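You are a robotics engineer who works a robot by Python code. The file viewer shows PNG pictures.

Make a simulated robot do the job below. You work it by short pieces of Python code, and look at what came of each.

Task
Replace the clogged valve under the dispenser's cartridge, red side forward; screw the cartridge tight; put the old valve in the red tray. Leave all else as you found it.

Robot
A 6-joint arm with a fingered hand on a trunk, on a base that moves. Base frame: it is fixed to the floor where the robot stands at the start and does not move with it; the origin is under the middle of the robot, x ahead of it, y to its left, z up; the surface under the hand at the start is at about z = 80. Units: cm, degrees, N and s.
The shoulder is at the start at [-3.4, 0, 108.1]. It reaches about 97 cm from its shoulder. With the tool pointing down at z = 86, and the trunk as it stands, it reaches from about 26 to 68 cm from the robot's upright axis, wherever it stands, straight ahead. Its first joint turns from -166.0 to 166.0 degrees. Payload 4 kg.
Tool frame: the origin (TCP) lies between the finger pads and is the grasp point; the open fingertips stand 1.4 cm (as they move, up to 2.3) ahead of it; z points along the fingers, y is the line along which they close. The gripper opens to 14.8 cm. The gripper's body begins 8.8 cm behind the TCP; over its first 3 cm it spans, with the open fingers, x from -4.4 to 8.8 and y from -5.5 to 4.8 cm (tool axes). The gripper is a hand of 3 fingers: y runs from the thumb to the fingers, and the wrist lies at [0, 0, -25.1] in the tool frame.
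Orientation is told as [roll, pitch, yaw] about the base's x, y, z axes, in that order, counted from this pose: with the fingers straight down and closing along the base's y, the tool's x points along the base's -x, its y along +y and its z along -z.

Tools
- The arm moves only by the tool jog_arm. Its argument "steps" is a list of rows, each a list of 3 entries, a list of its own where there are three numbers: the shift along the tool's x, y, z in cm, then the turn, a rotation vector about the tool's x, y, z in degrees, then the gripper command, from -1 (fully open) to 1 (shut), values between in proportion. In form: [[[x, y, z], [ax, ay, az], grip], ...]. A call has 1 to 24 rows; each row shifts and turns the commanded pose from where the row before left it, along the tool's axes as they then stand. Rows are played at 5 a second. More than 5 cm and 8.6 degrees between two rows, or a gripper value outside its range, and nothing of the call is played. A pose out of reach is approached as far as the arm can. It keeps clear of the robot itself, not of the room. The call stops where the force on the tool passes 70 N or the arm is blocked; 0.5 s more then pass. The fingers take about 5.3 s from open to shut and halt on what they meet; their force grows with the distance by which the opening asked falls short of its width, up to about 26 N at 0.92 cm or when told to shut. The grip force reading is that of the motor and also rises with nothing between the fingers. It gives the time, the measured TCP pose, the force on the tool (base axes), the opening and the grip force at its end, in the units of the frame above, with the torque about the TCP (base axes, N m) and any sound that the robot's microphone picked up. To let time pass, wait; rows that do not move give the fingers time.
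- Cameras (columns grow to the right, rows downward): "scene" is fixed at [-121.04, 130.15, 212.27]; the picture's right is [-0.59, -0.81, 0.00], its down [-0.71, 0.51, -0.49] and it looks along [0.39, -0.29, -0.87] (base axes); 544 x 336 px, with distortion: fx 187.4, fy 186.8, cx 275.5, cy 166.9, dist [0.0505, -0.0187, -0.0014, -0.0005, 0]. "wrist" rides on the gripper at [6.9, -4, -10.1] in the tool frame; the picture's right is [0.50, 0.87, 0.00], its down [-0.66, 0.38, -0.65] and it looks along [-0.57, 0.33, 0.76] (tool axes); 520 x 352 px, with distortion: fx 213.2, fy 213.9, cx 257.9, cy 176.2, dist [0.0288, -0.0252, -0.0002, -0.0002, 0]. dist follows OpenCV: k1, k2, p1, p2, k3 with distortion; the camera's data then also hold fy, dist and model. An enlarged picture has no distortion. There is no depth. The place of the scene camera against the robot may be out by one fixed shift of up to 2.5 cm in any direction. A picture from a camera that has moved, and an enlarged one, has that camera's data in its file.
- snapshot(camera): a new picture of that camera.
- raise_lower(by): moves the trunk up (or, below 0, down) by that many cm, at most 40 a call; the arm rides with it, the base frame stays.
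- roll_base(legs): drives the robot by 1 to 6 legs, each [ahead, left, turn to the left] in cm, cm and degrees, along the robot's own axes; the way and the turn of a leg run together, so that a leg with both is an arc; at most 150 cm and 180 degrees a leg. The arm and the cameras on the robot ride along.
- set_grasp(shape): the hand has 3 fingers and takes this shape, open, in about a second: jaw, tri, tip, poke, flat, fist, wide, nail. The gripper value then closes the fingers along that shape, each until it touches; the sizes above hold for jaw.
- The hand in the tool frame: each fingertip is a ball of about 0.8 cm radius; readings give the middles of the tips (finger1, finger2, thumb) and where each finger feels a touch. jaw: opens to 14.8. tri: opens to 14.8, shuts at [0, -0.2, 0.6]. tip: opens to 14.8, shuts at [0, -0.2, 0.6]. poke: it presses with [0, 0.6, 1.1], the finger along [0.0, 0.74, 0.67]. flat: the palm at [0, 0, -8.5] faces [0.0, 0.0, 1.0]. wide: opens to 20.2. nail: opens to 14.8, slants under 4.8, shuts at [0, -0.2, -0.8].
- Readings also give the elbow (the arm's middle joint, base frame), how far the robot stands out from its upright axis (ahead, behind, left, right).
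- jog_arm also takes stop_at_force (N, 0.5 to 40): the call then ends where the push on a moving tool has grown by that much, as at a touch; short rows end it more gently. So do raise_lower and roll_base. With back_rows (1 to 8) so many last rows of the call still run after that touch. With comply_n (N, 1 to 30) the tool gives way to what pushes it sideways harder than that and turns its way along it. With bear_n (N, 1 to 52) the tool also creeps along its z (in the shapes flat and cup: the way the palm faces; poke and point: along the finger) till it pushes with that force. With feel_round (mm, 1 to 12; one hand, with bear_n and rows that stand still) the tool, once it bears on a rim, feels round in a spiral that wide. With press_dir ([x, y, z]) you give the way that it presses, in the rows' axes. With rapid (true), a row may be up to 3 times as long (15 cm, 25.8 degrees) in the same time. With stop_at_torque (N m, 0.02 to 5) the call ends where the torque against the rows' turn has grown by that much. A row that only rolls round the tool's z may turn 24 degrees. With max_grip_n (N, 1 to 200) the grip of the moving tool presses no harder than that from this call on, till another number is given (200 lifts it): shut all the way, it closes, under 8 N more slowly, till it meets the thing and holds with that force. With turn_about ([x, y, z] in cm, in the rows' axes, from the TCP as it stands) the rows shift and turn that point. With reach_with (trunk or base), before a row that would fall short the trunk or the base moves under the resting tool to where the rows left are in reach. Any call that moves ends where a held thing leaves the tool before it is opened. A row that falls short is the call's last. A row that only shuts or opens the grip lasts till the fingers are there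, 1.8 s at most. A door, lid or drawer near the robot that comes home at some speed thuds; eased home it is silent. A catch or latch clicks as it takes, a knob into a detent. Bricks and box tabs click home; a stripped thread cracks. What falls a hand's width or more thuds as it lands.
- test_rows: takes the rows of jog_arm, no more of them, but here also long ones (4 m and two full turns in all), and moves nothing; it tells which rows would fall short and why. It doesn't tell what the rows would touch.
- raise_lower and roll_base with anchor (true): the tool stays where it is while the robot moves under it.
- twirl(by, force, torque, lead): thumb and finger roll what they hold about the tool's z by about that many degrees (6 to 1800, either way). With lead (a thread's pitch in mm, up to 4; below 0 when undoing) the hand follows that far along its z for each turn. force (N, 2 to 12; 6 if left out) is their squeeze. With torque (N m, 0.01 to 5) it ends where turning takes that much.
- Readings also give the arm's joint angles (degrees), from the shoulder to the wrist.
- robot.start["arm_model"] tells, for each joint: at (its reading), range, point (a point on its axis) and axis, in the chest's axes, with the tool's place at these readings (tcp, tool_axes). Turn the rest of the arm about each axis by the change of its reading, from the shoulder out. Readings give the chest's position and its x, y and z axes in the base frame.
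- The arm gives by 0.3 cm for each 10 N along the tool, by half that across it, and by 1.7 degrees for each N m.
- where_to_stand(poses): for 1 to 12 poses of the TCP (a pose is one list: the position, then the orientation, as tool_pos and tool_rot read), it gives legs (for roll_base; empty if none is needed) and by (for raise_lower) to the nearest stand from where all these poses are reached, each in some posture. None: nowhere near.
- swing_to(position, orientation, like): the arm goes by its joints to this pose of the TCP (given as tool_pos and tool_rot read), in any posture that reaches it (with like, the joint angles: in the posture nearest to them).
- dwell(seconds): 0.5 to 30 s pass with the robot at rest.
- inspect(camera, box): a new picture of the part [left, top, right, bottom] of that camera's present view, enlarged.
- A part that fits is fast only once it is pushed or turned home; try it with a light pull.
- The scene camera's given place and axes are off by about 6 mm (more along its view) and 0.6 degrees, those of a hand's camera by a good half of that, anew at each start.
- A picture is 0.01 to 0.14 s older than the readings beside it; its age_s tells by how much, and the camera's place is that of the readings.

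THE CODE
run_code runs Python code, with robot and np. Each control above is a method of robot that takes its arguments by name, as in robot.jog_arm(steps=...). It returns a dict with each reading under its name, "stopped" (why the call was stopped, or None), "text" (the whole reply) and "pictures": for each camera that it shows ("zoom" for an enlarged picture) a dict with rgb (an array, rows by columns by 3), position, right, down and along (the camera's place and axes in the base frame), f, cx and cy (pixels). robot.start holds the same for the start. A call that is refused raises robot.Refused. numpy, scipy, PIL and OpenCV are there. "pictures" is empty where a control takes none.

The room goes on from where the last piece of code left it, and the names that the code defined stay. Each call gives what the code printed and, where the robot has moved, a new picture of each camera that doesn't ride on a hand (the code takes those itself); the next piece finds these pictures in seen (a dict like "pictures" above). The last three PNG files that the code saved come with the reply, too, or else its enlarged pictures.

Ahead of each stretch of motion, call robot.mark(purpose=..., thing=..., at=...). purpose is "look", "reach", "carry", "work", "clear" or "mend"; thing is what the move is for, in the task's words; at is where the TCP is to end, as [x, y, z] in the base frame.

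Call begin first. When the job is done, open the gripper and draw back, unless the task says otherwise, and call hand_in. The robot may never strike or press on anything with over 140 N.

Request:
begin()

```text
The code runs in /workdir/runs/start0.
clock: 0.0
tool_pos: [32.04, -25.24, 111.03]
tool_rot: [-0.1, 0.0, -0.1]
wrist_force: [0.1, -0.8, 0.4]
wrist_torque: [0.0, 0.01, 0.03]
finger_gap: 14.79
finger_force: 0.1
shape: jaw
fingertips: [[7.12, 4.13, 0.68], [-7.09, 4.12, 0.6], [0.0, -8.27, 0.6]]
joint angles: [39.8, 1.6, 0.0, 101.1, 6.5, 70.0, -131.6]
elbow: [6.48, -3.06, 144.29]
trunk travel left (down, up): [-23.3, 8.4]
robot x, y, heading: [0.14, 0.04, -0.2]
stands out: [40.2, 30.0, 36.2, 34.3]
chest position: [-6.3, -0.12, 108.61]
chest axes: [[0.9864, 0.0, -0.1646], [0.0, 1.0, 0.0], [0.1646, 0.0, 0.9864]]
at 0 s; pictures: scene
```

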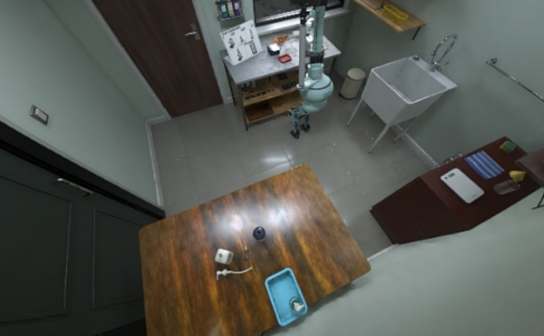

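```python
print(robot.start.keys())
print(robot.start['text'])
print(robot.start['arm_model'])
from PIL import Image
def save(p,name,scale=1):
    im=Image.fromarray(p['rgb'])
    if scale!=1: im=im.resize((int(im.width*scale),int(im.height*scale)),Image.LANCZOS)
    im.save(name)
r=robot.inspect(camera='scene',box=[210,0,350,100]); z=r['pictures']['zoom']; print(z['rgb'].shape); save(z,'a.png',2)
r=robot.snapshot(camera='wrist'); w=r['pictures']['wrist']; save(w,'b.png',2)
print({k:v for k,v in w.items() if k!='rgb'})
```

```text
dict_keys(['stopped', 'text', 'clock', 'tool_pos', 'tool_rot', 'wrist_force', 'wrist_torque', 'finger_gap', 'finger_force', 'shape', 'fingertips', 'joint angles', 'elbow', 'trunk travel left (down, up)', 'robot x, y, heading', 'stands out', 'chest position', 'chest axes', 'pictures', 'arm_model'])
clock: 0.0
tool_pos: [32.04, -25.24, 111.03]
tool_rot: [-0.1, 0.0, -0.1]
wrist_force: [0.1, -0.8, 0.4]
wrist_torque: [0.0, 0.01, 0.03]
finger_gap: 14.79
finger_force: 0.1
shape: jaw
fingertips: [[7.12, 4.13, 0.68], [-7.09, 4.12, 0.6], [0.0, -8.27, 0.6]]
joint angles: [39.8, 1.6, 0.0, 101.1, 6.5, 70.0, -131.6]
elbow: [6.48, -3.06, 144.29]
trunk travel left (down, up): [-23.3, 8.4]
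robot x, y, heading: [0.14, 0.04, -0.2]
stands out: [40.2, 30.0, 36.2, 34.3]
chest position: [-6.3, -0.12, 108.61]
chest axes: [[0.9864, 0.0, -0.1646], [0.0, 1.0, 0.0], [0.1646, 0.0, 0.9864]]
{'at': [39.81, 1.6, 0.0, 101.14, 6.45, 70.05, -131.63], 'range': [[-164.0, 164.0], [-84.0, 118.0], [0.0, 0.0], [2.0, 147.0], [-164.0, 164.0], [-115.0, 115.0], [-172.0, 172.0]], 'point': [[3.0, 0.0, -16.75], [3.0, 0.0, 0.0], [3.24, -0.2, 11.23], [6.72, -3.1, 37.32], [15.65, -10.55, 38.59], [33.26, -25.22, 33.4], [34.42, -25.22, 26.5]], 'axis': [[0.0, 0.0, -1.0], [0.6402, 0.7682, 0.0], [0.0, 0.0, 0.0], [0.6402, 0.7682, 0.0], [0.7493, -0.6245, -0.2206], [0.6552, 0.7474, 0.1096], [0.165, 0.0, -0.9863]], 'slides': [False, False, False, False, False, False, False], 'tcp': [37.4, -25.22, 8.68], 'tool_axes': [[-0.9863, 0.0, -0.165], [0.0, 1.0, 0.0], [0.165, 0.0, -0.9863]]}
(333, 544, 3)
{'position': array([ 25.1 , -29.22, 121.06]), 'right': array([-4.995e-01,  8.663e-01, -1.000e-04]), 'down': array([0.6557, 0.3781, 0.6534]), 'along': array([ 0.5661,  0.3264, -0.757 ]), 'f': 213.2, 'cx': 257.9, 'cy': 176.2, 'fy': 213.9, 'dist': array([ 0.0288, -0.0252, -0.0002, -0.0002,  0.    ]), 'model': 'radial', 'age_s': 0.03}
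at 0 s; pictures: a.png, b.png
```

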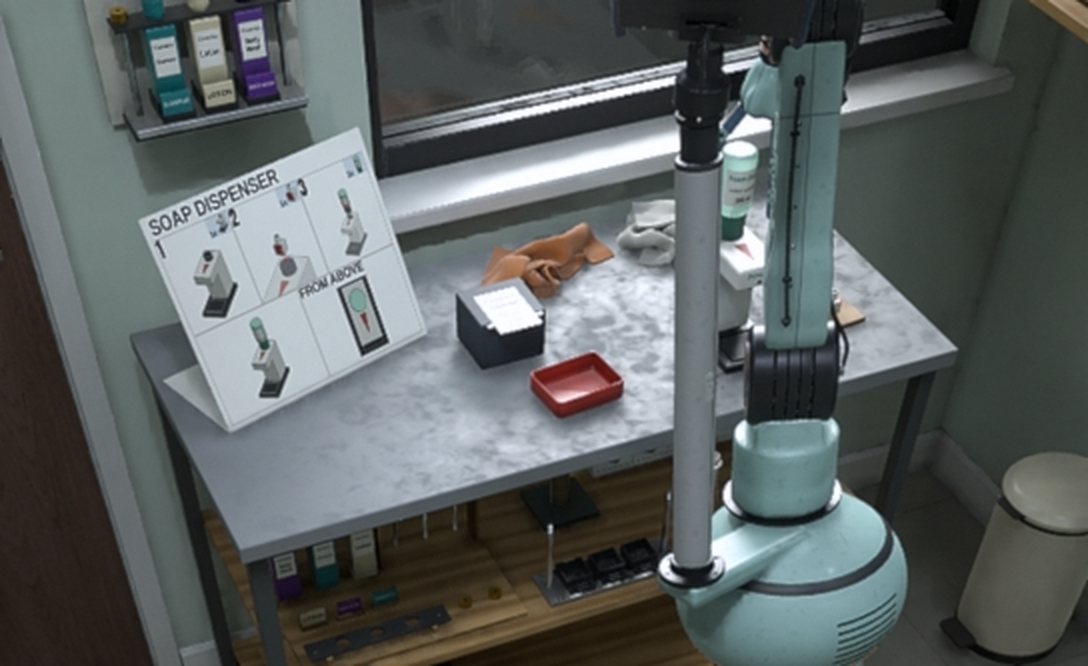

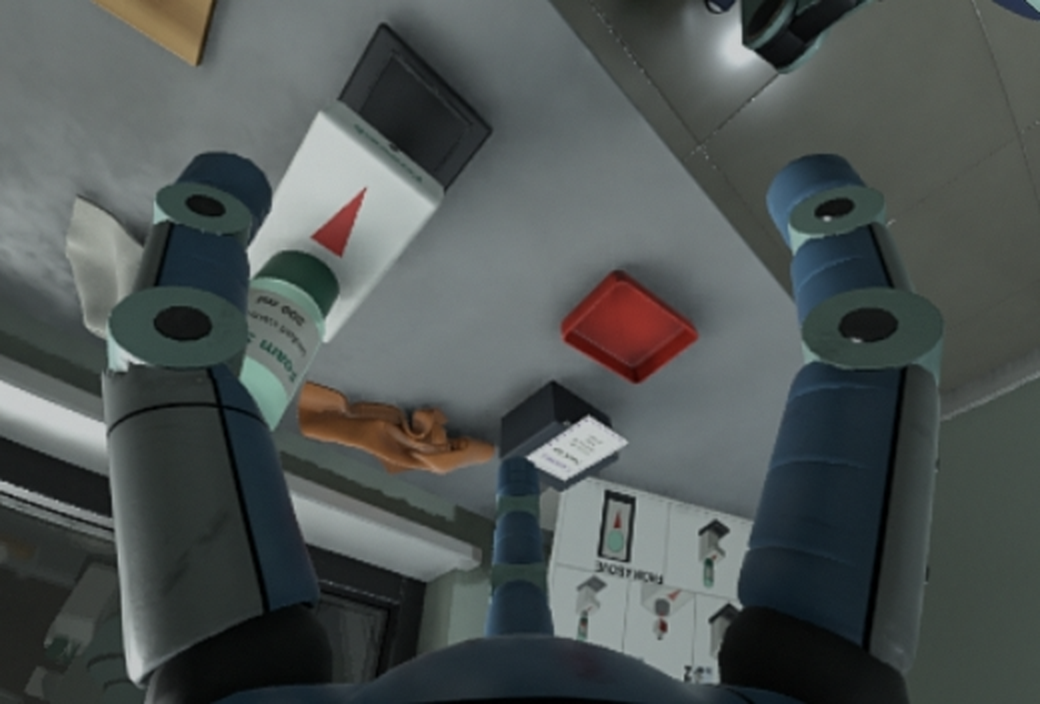

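```python
r=robot.inspect(camera='scene',box=[218,18,266,68]); z=r['pictures']['zoom']; print(z['rgb'].shape); save(z,'a.png',3)
r=robot.inspect(camera='scene',box=[285,20,345,70]); z=r['pictures']['zoom']; print(z['rgb'].shape); save(z,'b.png',3)
r=robot.inspect(camera='wrist',box=[265,230,385,345]); z=r['pictures']['zoom']; print(z['rgb'].shape)
Image.fromarray(z['rgb']).rotate(180).resize((z['rgb'].shape[1]*3,z['rgb'].shape[0]*3),Image.LANCZOS).save('c.png')
```

```text
(333, 544, 3)
(333, 544, 3)
(353, 520, 3)
at 0 s; pictures: a.png, b.png, c.png
```

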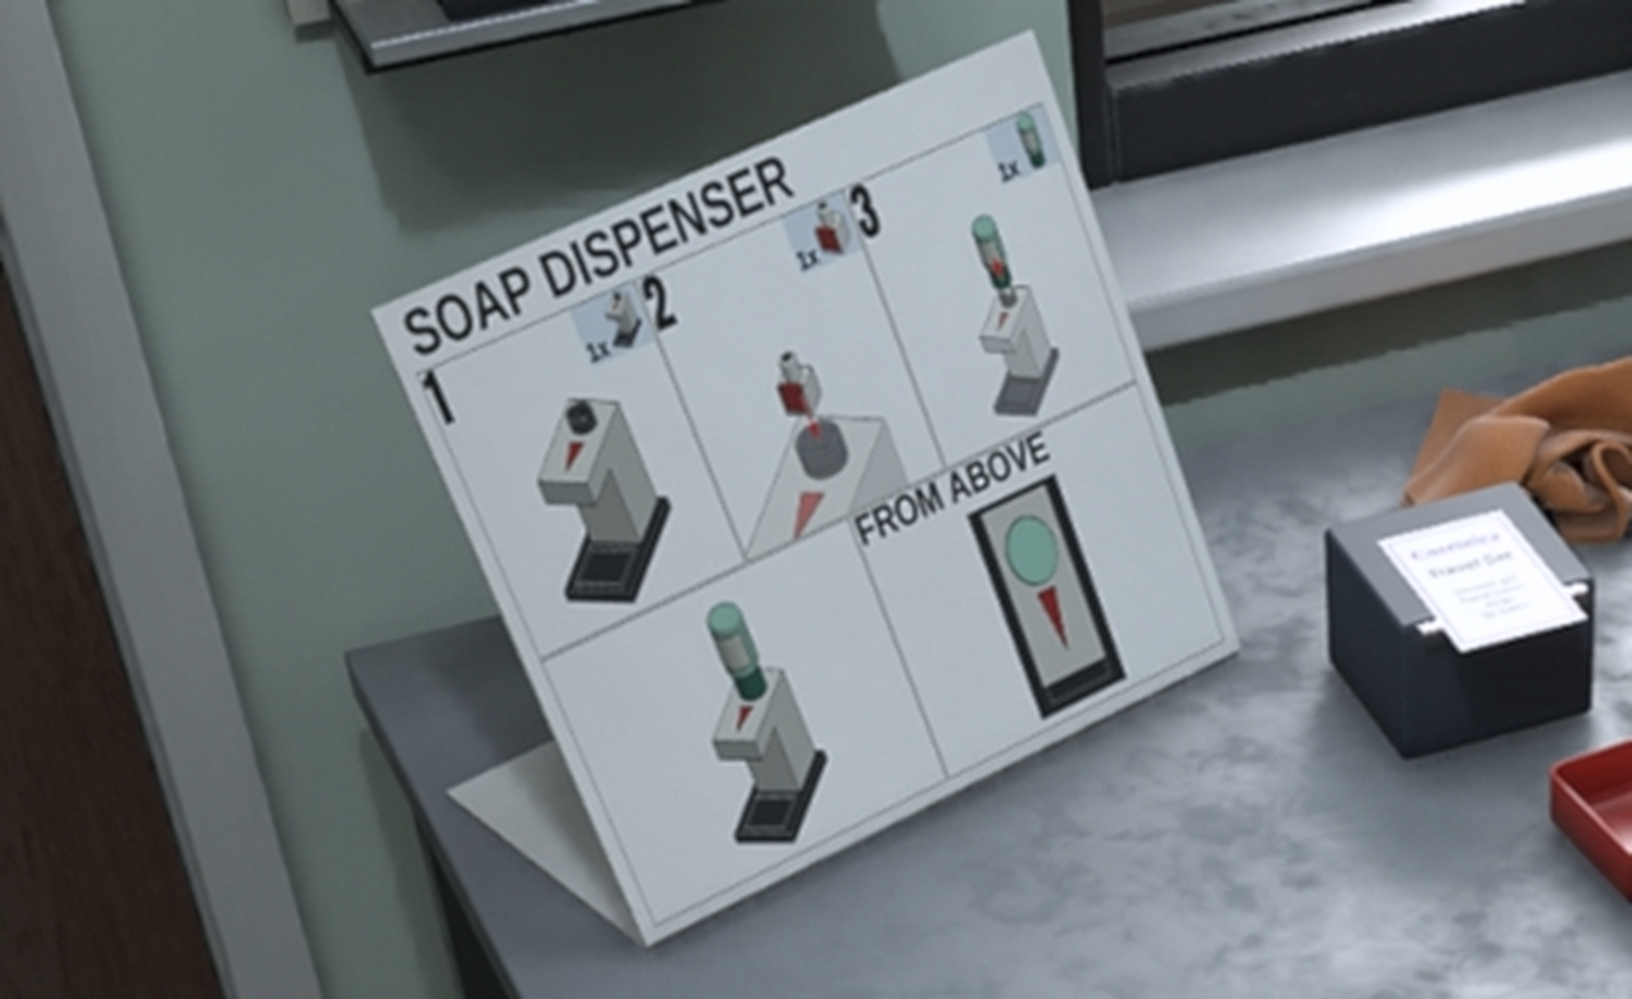

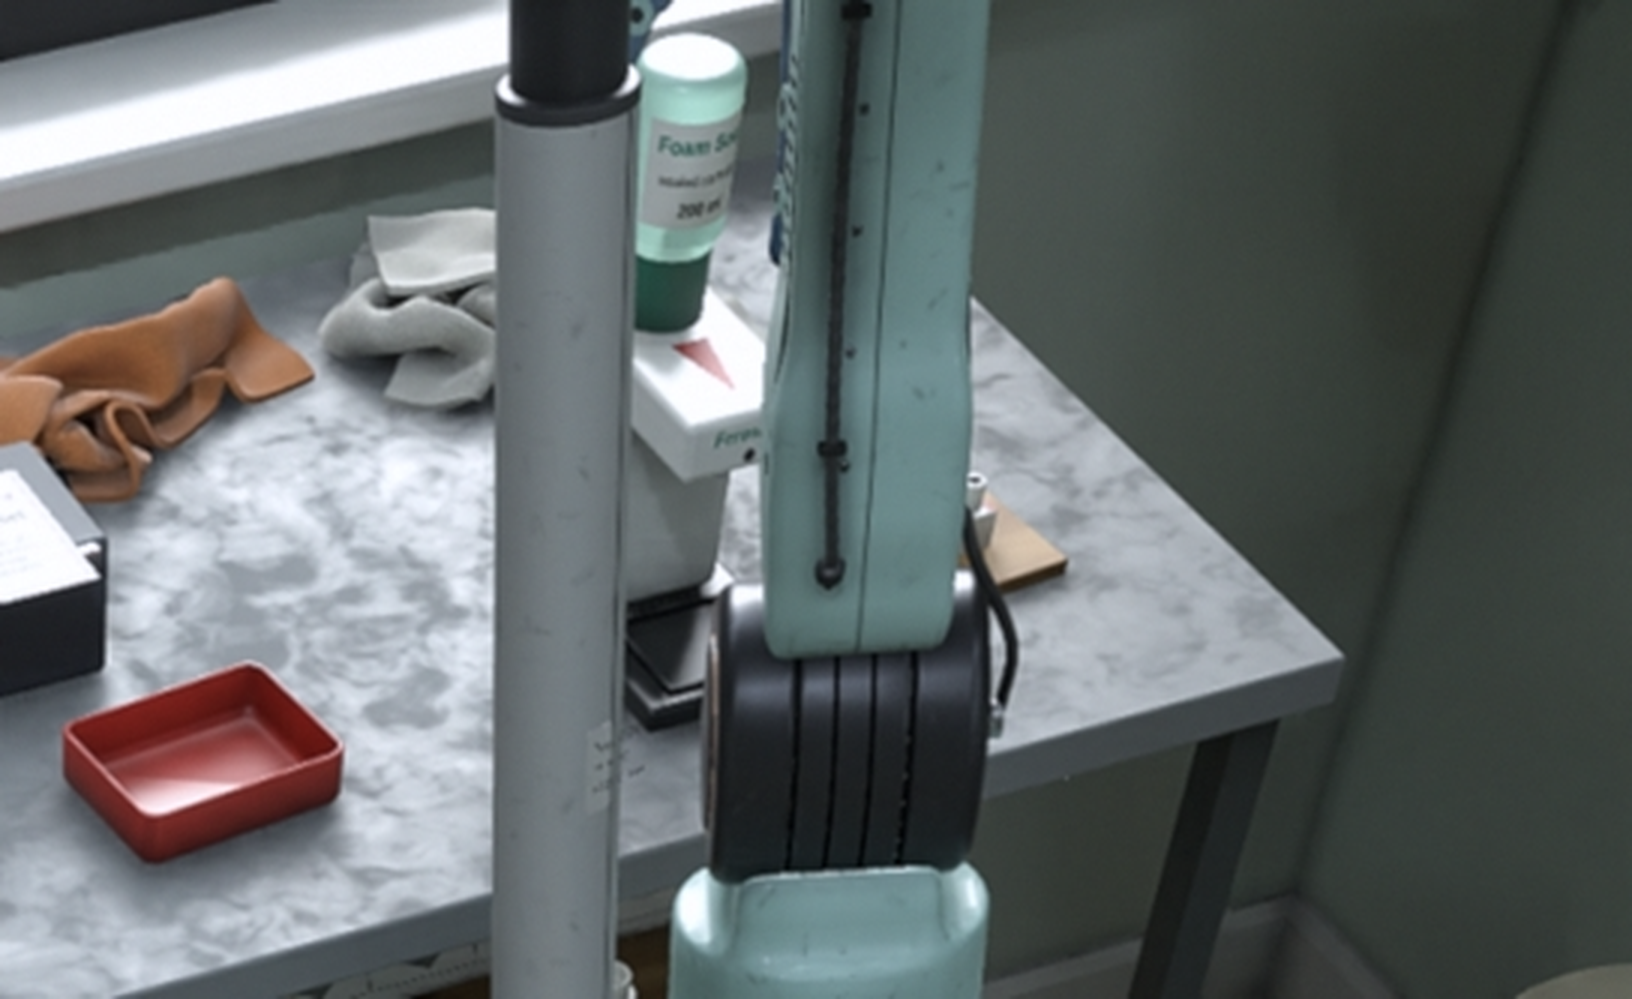

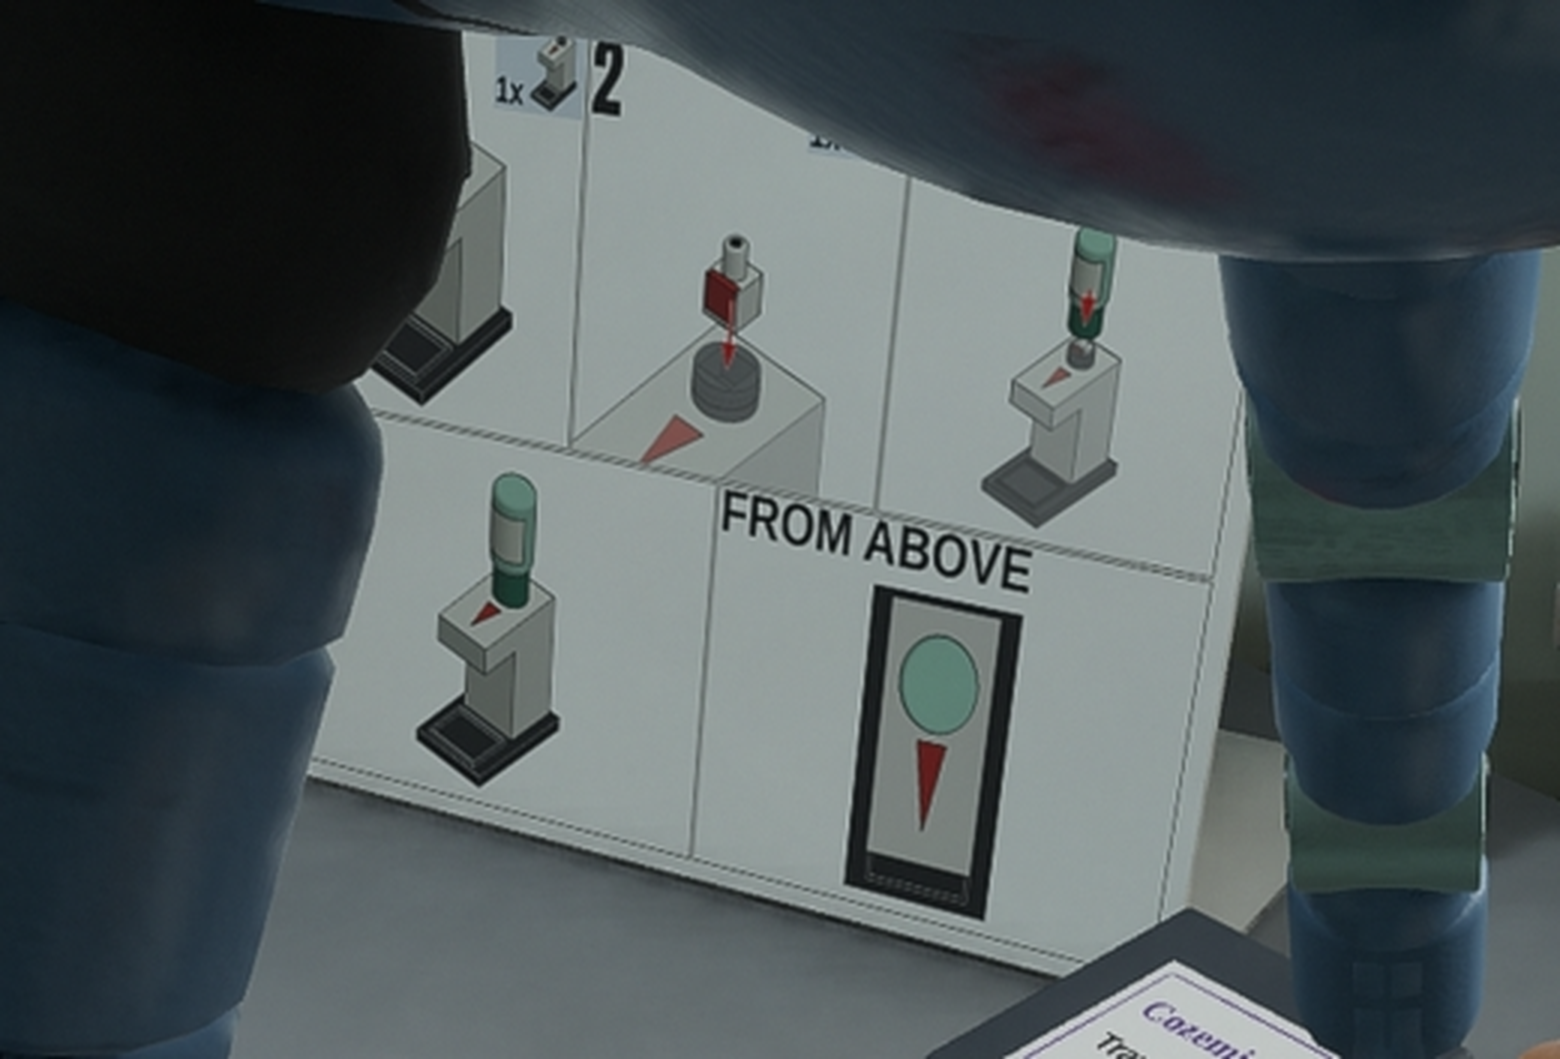

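```python
import cv2
from scipy.spatial.transform import Rotation as Rot
from PIL import ImageDraw
def ray(p,u,v):
    fx=p['f']; fy=p.get('fy',fx)
    if 'dist' in p and p['dist'] is not None and np.any(p['dist']):
        K=np.array([[fx,0,p['cx']],[0,fy,p['cy']],[0,0,1.]])
        x,y=cv2.undistortPoints(np.array([[[u,v]]],float),K,np.array(p['dist'],float))[0,0]
    else:
        x=(u-p['cx'])/fx; y=(v-p['cy'])/fy
    d=np.array(p['along'])+x*np.array(p['right'])+y*np.array(p['down'])
    return np.array(p['position'],float),d/np.linalg.norm(d)
def onz(p,u,v,z):
    o,d=ray(p,u,v); return o+d*(z-o[2])/d[2]
def proj(p,P):
    P=np.atleast_2d(P)-np.array(p['position'])
    x=P@np.array(p['right']); y=P@np.array(p['down']); zz=P@np.array(p['along'])
    x=x/zz;y=y/zz
    if 'dist' in p and p['dist'] is not None:
        k1,k2,p1,p2,k3=p['dist']; r2=x*x+y*y
        s=1+k1*r2+k2*r2*r2+k3*r2**3
        x,y=x*s+2*p1*x*y+p2*(r2+2*x*x), y*s+p1*(r2+2*y*y)+2*p2*x*y
    return np.c_[p['cx']+p['f']*x,p['cy']+p.get('fy',p['f'])*y]
def tri(rays):
    A=np.zeros((3,3));b=np.zeros(3)
    for o,d in rays:
        M=np.eye(3)-np.outer(d,d);A+=M;b+=M@o
    P=np.linalg.solve(A,b)
    return P,[float(np.linalg.norm(np.cross(P-o,d))) for o,d in rays]
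def meta(p): return {k:v for k,v in p.items() if k!='rgb'}
def zoom(cam,box,name=None,scale=2):
    z=robot.inspect(camera=cam,box=[int(round(b)) for b in box])['pictures']['zoom']
    if name: save(z,name,scale)
    return z
def S(u,v,s=2): return ((u+.5)/s-.5,(v+.5)/s-.5)
np.set_printoptions(precision=2,suppress=True)
w0=w
zs0=zoom('scene',[290,15,330,52],'a.png'); print(meta(zs0))
zw0=zoom('wrist',[100,0,260,110],'b.png'); print(meta(zw0))
zw1=zoom('wrist',[80,90,220,220],'c.png'); print(meta(zw1))
```

```text
{'position': array([-121.04,  130.15,  212.27]), 'right': array([-0.59, -0.81,  0.  ]), 'down': array([-0.71,  0.51, -0.49]), 'along': array([ 0.39, -0.29, -0.87]), 'f': 1758.1, 'cx': -45.6, 'cy': 1391.5, 'age_s': 0.033}
{'position': array([ 25.1 , -29.22, 121.06]), 'right': array([-0.5 ,  0.87, -0.  ]), 'down': array([0.66, 0.38, 0.65]), 'along': array([ 0.57,  0.33, -0.76]), 'f': 680.8, 'cx': 509.1, 'cy': 562.0, 'age_s': 0.03}
{'position': array([ 25.1 , -29.22, 121.06]), 'right': array([-0.5 ,  0.87, -0.  ]), 'down': array([0.66, 0.38, 0.65]), 'along': array([ 0.57,  0.33, -0.76]), 'f': 583.0, 'cx': 553.1, 'cy': 233.9, 'age_s': 0.03}
at 0 s; pictures: a.png, b.png, c.png
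```

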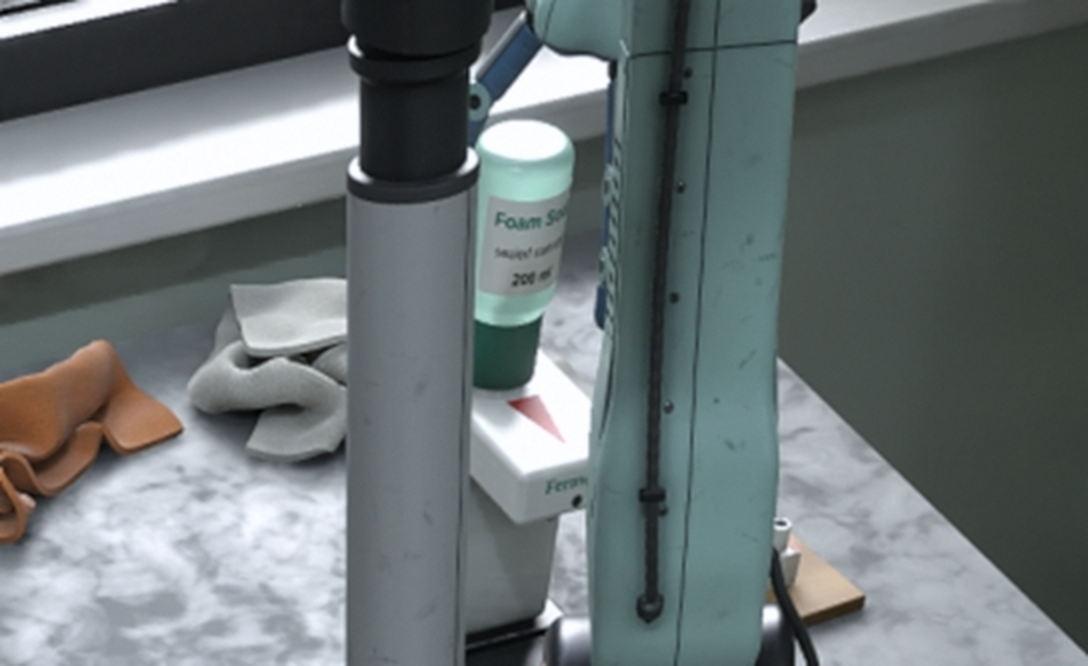

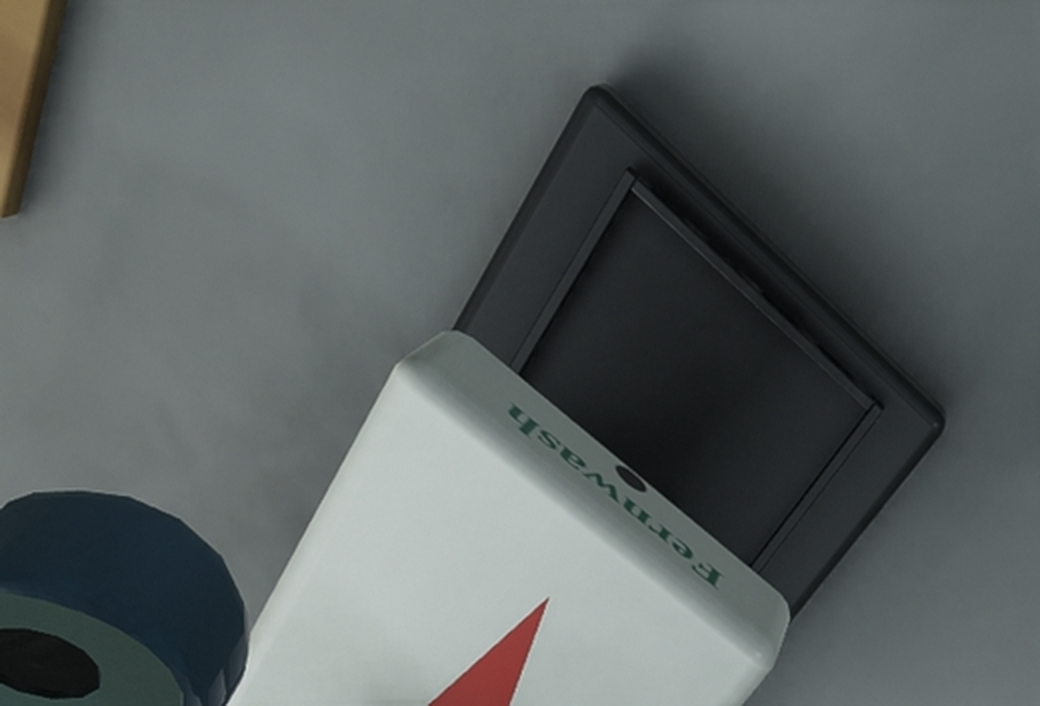

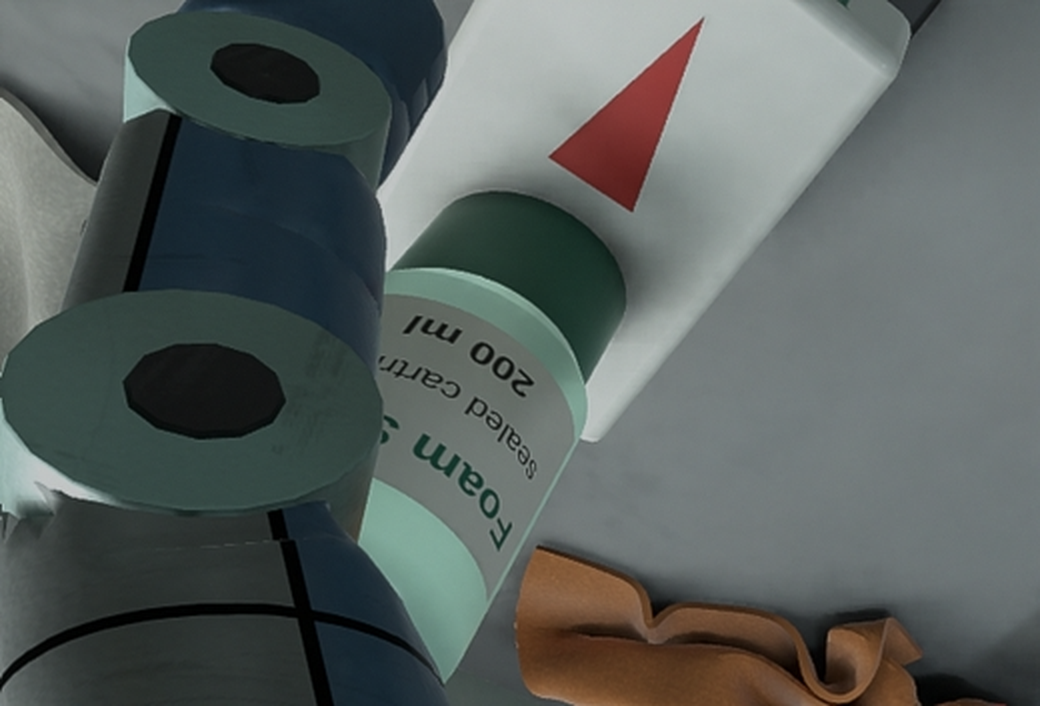

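```python
for a,b in [((565,442),(704,16)),((508,402),(633,211)),((538,395),(549,157))]:
    print(tri([ray(zs0,*S(*a)),ray(zw1,*S(*b))]))
print('sensor',tri([ray(zs0,*S(577,500)),ray(zw0,*S(631,478))]))
print('base corners',onz(zw0,*S(598,88),81),onz(zw0,*S(942,420),81))
for zz in (93,94,95,96,97,98): print(zz,[onz(zw1,*S(*b),zz) for b in [(704,16),(633,211),(549,157)]], onz(zs0,*S(565,442),zz))
zs1=zoom('scene',[262,32,300,58],'a.png')
zw2=zoom('wrist',[240,125,360,250],'b.png')
zs2=zoom('scene',[305,28,335,50],'c.png')
print('valve',onz(zs0,*S(783,523),84),onz(zs0,*S(865,598),81))
for zz in (105,107,109,111): print(onz(zs0,*S(526,139),zz))
```

```text
(array([ 35.98, -32.09,  97.86]), [0.2608754520088133, 0.2608754520088371])
(array([ 40.92, -32.06,  98.01]), [0.1339311904099253, 0.13393119040992527])
(array([ 40.47, -33.96,  98.05]), [0.1873174196039553, 0.18731741960394047])
sensor (array([ 34.26, -31.85,  95.45]), [0.4205644990373263, 0.4205644990373543])
base corners [ 32.17 -36.54  81.  ] [ 34.43 -26.22  81.  ]
93 [array([ 38.55, -32.54,  93.  ]), array([ 44.54, -32.61,  93.  ]), array([ 44.08, -34.91,  93.  ])] [ 42.31 -39.01  93.  ]
94 [array([ 38.07, -32.42,  94.  ]), array([ 43.85, -32.49,  94.  ]), array([ 43.4 , -34.71,  94.  ])] [ 40.94 -37.59  94.  ]
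95 [array([ 37.59, -32.3 ,  95.  ]), array([ 43.15, -32.37,  95.  ]), array([ 42.73, -34.51,  95.  ])] [ 39.57 -36.17  95.  ]
96 [array([ 37.11, -32.18,  96.  ]), array([ 42.46, -32.25,  96.  ]), array([ 42.05, -34.3 ,  96.  ])] [ 38.2  -34.75  96.  ]
97 [array([ 36.63, -32.06,  97.  ]), array([ 41.77, -32.13,  97.  ]), array([ 41.37, -34.1 ,  97.  ])] [ 36.83 -33.33  97.  ]
98 [array([ 36.15, -31.95,  98.  ]), array([ 41.08, -32.01,  98.  ]), array([ 40.7, -33.9,  98. ])] [ 35.46 -31.91  98.  ]
valve [ 39.06 -56.88  84.  ] [ 33.22 -59.58  81.  ]
[ 52.22 -42.01 105.  ]
[ 48.99 -38.8  107.  ]
[ 45.76 -35.59 109.  ]
[ 42.53 -32.38 111.  ]
at 0 s; pictures: a.png, b.png, c.png
```

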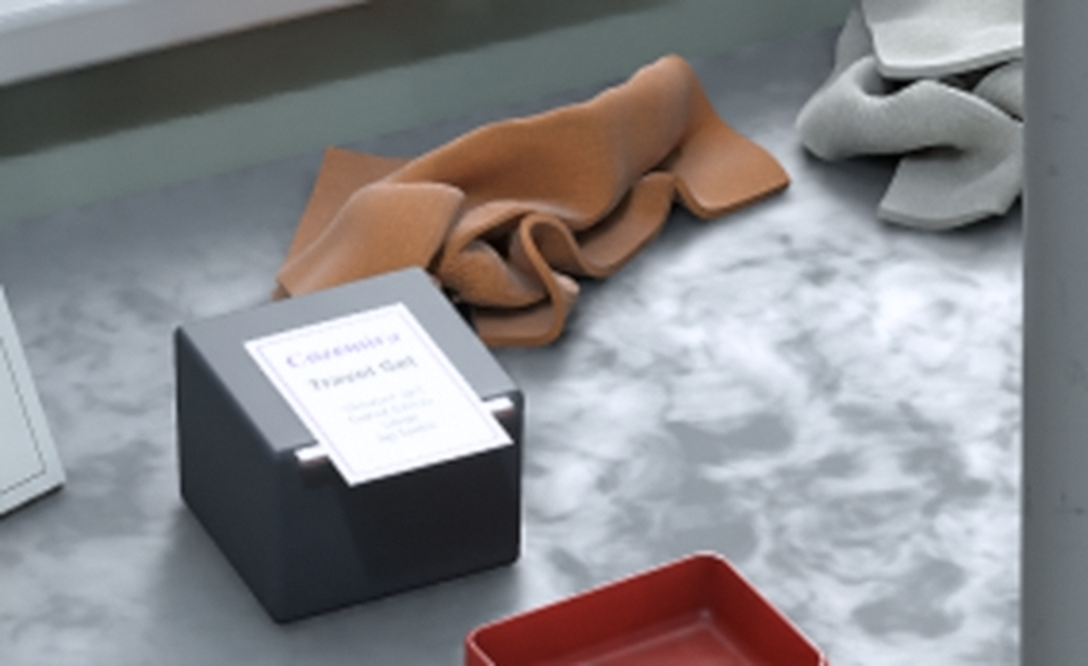

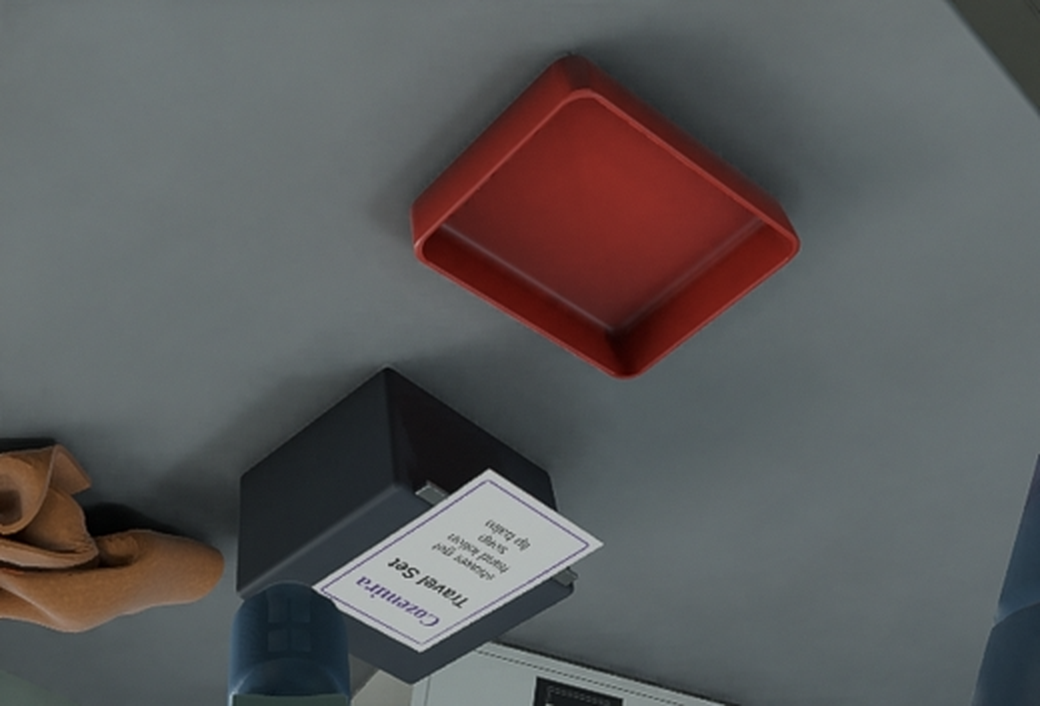

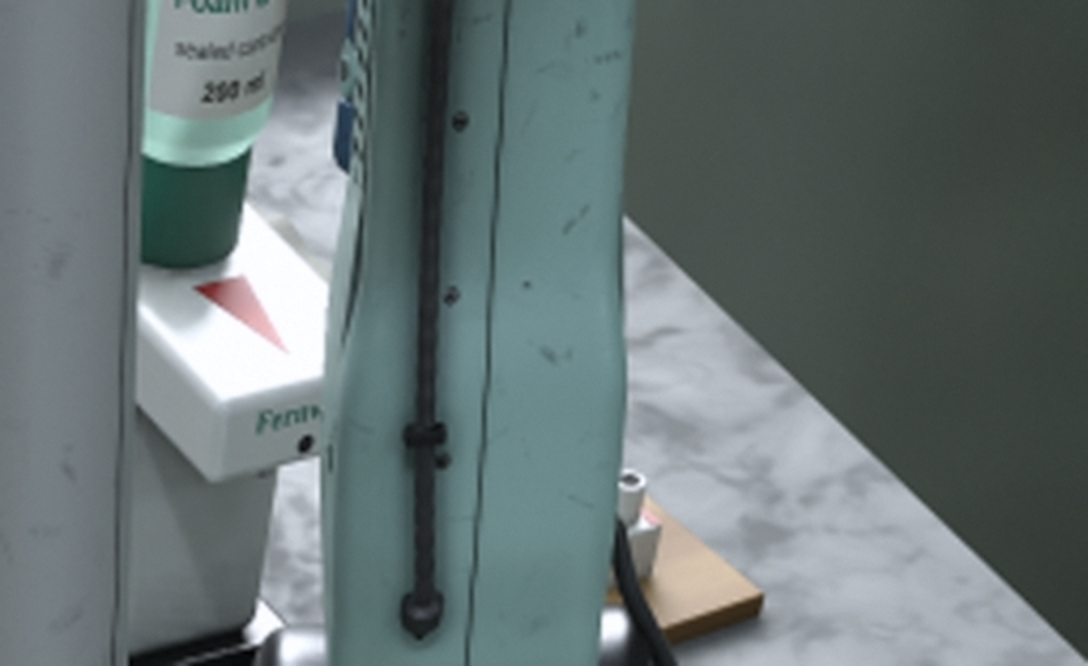

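```python
print('box corner',tri([ray(zs1,*S(518,563)),ray(zw2,*S(388,367))]))
print('card',tri([ray(zs1,*S(513,443)),ray(zw2,*S(489,469))]),tri([ray(zs1,*S(351,485)),ray(zw2,*S(604,544))]),tri([ray(zs1,*S(245,341)),ray(zw2,*S(421,651))]))
print('tray rim',tri([ray(zs1,*S(708,551)),ray(zw2,*S(414,250))]))
for uv in [(584,90),(414,250),(624,379),(801,243)]: print(onz(zw2,*S(*uv),83))
print('table edge',onz(w0,*S(552,0),80),onz(w0,*S(790,295),80))
print('board corner',onz(w0,*S(197,65),80.8),onz(w0,*S(95,0),80.8),onz(w0,*S(212,0),80.8))
print('cloth',onz(w0,*S(303,381),80),onz(w0,*S(440,408),80),onz(w0,*S(78,196),80),onz(w0,*S(140,245),80))
from scipy.optimize import least_squares
def fitcirc(P):
    P=np.array(P)[:,:2]; A=np.c_[2*P,np.ones(len(P))]; s=np.linalg.lstsq(A,(P**2).sum(1),rcond=None)[0]
    return s[:2],np.sqrt(s[2]+s[0]**2+s[1]**2)
print(fitcirc([onz(zw1,*S(*uv),98) for uv in [(450,206),(473,194),(505,190),(540,198),(575,216),(603,243),(622,275),(626,303),(621,322)]]))
def sil(p,uv,c):
    o,d=ray(p,*S(*uv)); n=np.array([-d[1],d[0]]);n/=np.linalg.norm(n); t=((np.array(c)-o[:2])@d[:2])/(d[:2]@d[:2])
    return round(float((np.array(c)-o[:2])@n),2), round(float(o[2]+t*d[2]),2)
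c=(43.7,-33.55)
for uv in [(440,216),(400,260),(610,340),(590,374),(580,440),(500,585),(448,680)]: print(uv,sil(zw1,uv,c))
for uv in [(575,160),(556,300),(541,325),(533,375),(480,145)]: print(uv,sil(zs0,uv,c))
```

```text
box corner (array([56.2 , -5.82, 82.  ]), [0.23285545600203142, 0.2328554560020809])
card (array([53.45, -3.36, 89.15]), [0.32581072926221705, 0.3258107292621982]) (array([55.12,  3.98, 89.02]), [0.37136794602971496, 0.37136794602970447]) (array([65.95,  1.76, 89.21]), [0.5849822001046091, 0.5849822001045769])
tray rim (array([ 48.17, -10.1 ,  84.85]), [0.23721949407070736, 0.23721949407072113])
[39.78 -8.12 83.  ]
[49.07 -9.28 83.  ]
[50.52  2.9  83.  ]
[41.    3.98 83.  ]
table edge [ 24.72 -26.39  80.  ] [32.87 11.01 80.  ]
board corner [ 41.92 -48.52  80.8 ] [ 41.01 -56.01  80.8 ] [ 36.95 -47.99  80.8 ]
cloth [ 74.39 -33.8   80.  ] [ 70.23 -15.78  80.  ] [ 59.68 -58.2   80.  ] [ 62.55 -52.74  80.  ]
(array([ 43.91, -33.62]), np.float64(2.1398233011187724))
(440, 216) (2.11, 98.41)
(400, 260) (2.13, 100.27)
(610, 340) (-2.1, 98.95)
(590, 374) (-2.08, 100.28)
(580, 440) (-2.54, 102.29)
(500, 585) (-2.51, 106.45)
(448, 680) (-2.5, 108.63)
(575, 160) (2.93, 109.44)
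(556, 300) (3.0, 102.18)
(541, 325) (2.34, 100.78)
(533, 375) (2.29, 98.04)
(480, 145) (-2.56, 109.81)
at 0 s; pictures: none, as the robot has not moved
```

```python
R0=np.diag([-1.,1,-1])
def Rm(rot): return Rot.from_euler('xyz',rot,degrees=True).as_matrix()@R0
last=robot.start
G=-1.0
def gv(op): return float(np.clip(1-op/7.4,-1,1))
def show(r):
    ks=['clock','tool_pos','tool_rot','wrist_force','wrist_torque','finger_gap','finger_force','joint angles','stopped']
    print({k:(np.round(r[k],2).tolist() if isinstance(r.get(k),(list,np.ndarray,float)) else r.get(k)) for k in ks})
def jog(rows,**kw):
    global last,G
    last=robot.jog_arm(steps=rows,**kw); G=rows[-1][2]; return last
def rows_from(poses,grips,p=None,R=None):
    p=np.array(last['tool_pos'],float) if p is None else np.array(p,float); R=Rm(last['tool_rot']) if R is None else R
    rows=[]
    for (q,Q),g in zip(poses,grips):
        rows.append([(R.T@(q-p)).tolist(),Rot.from_matrix(R.T@Q).as_rotvec(degrees=True).tolist(),float(g)]); p,R=q,Q
    return rows
def bez(pts,t):
    P=[np.array(x,float) for x in pts]
    while len(P)>1: P=[a*(1-t)+b*t for a,b in zip(P[:-1],P[1:])]
    return P[0]
def plan(ctrl,dyaw=0,grip=None,step=3.0,n=None,rp=(0,0),dmax=8.4):
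    """Bezier path from the present pose through control points; yaw changes by dyaw"""
    p0=np.array(last['tool_pos'],float); r0=np.array(last['tool_rot'],float)
    pts=[p0]+list(ctrl); ts=np.linspace(0,1,400); C=np.array([bez(pts,t) for t in ts])
    s=np.r_[0,np.cumsum(np.linalg.norm(np.diff(C,axis=0),axis=1))]
    if n is None: n=int(max(1,np.ceil(s[-1]/step),np.ceil(abs(dyaw)/dmax)))
    poses=[]
    for i in range(1,n+1):
        f=i/n; q=np.array([np.interp(f*s[-1],s,C[:,k]) for k in range(3)]) if s[-1]>1e-6 else p0
        poses.append((q,Rm([r0[0]*(1-f)+rp[0]*f,r0[1]*(1-f)+rp[1]*f,r0[2]+dyaw*f])))
    g=G if grip is None else grip
    return rows_from(poses,[g]*n)
rows=plan([[32.5,-25.6,116],[36,-28,117]],dyaw=-100)
print(len(rows)); print(robot.test_rows(steps=rows)['text'])
print(robot.where_to_stand(poses=[[43.9,-33.6,117,0,0,73],[43.9,-33.6,106,0,0,73],[39,-55,84,0,0,0],[39,-55,90,0,0,0],[45,-3,84,0,0,0]])['text'])
robot.mark(purpose='reach',thing='cartridge',at=[43.9,-33.6,106])
show(jog(rows))
w1=robot.snapshot(camera='wrist')['pictures']['wrist']; save(w1,'a.png',2)
```

```text
12
every row is in reach
fingertips at the last pose, as now bent (base frame): [[41.2, -21.7, 116.3], [38.8, -35.7, 116.3], [27.9, -26.6, 116.3]]
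legs: [[7.5, -15.0, 0.0]]
by: 0.0
{'clock': 2.9, 'tool_pos': [36.0, -28.03, 116.86], 'tool_rot': [0.1, 0.2, -100.0], 'wrist_force': [0.2, 0.9, 0.7], 'wrist_torque': [0.01, 0.02, -0.01], 'finger_gap': 14.79, 'finger_force': 0.1, 'joint angles': [40.2, 7.9, 0.0, 82.9, 6.2, 82.1, -30.6], 'stopped': None}
at 3 s; pictures: scene, a.png
```

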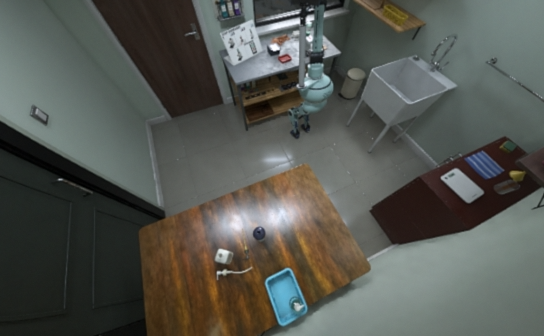

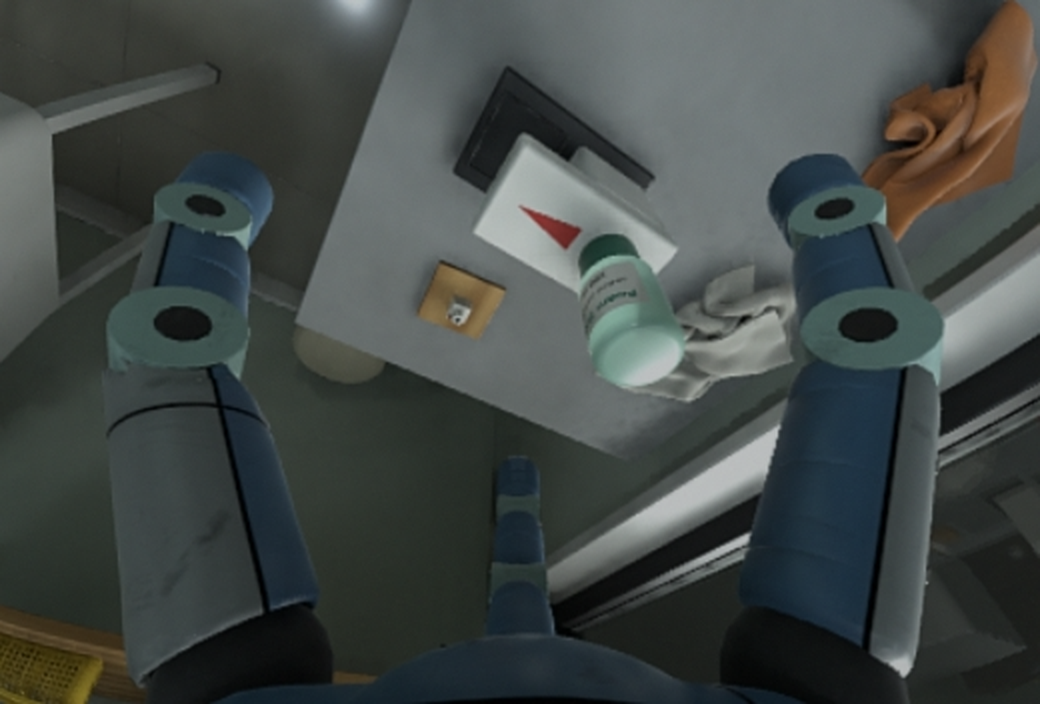

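```python
z1a=zoom('wrist',[225,85,350,200],'a.png')
z1b=zoom('wrist',[200,125,262,175],'b.png')
z1c=zoom('wrist',[215,25,345,125],'c.png')
print(last['text'])
```

```text
clock: 2.9
tool_pos: [36.0, -28.03, 116.86]
tool_rot: [0.1, 0.2, -100.0]
wrist_force: [0.2, 0.9, 0.7]
wrist_torque: [0.01, 0.02, -0.01]
finger_gap: 14.79
finger_force: 0.1
shape: jaw
fingertips: [[7.12, 4.13, 0.68], [-7.09, 4.12, 0.6], [0.0, -8.27, 0.6]]
joint angles: [40.2, 7.9, 0.0, 82.9, 6.2, 82.1, -30.6]
elbow: [9.34, -5.63, 142.91]
joints allow a turn about the tool's z of: [200.0, -140.0]
trunk travel left (down, up): [-23.3, 8.4]
robot x, y, heading: [0.14, 0.04, -0.2]
stands out: [42.4, 30.0, 36.2, 36.8]
chest position: [-6.3, -0.12, 108.61]
chest axes: [[0.9864, 0.0, -0.1646], [0.0, 1.0, 0.0], [0.1646, 0.0, 0.9864]]
at 3 s; pictures: a.png, b.png, c.png
```

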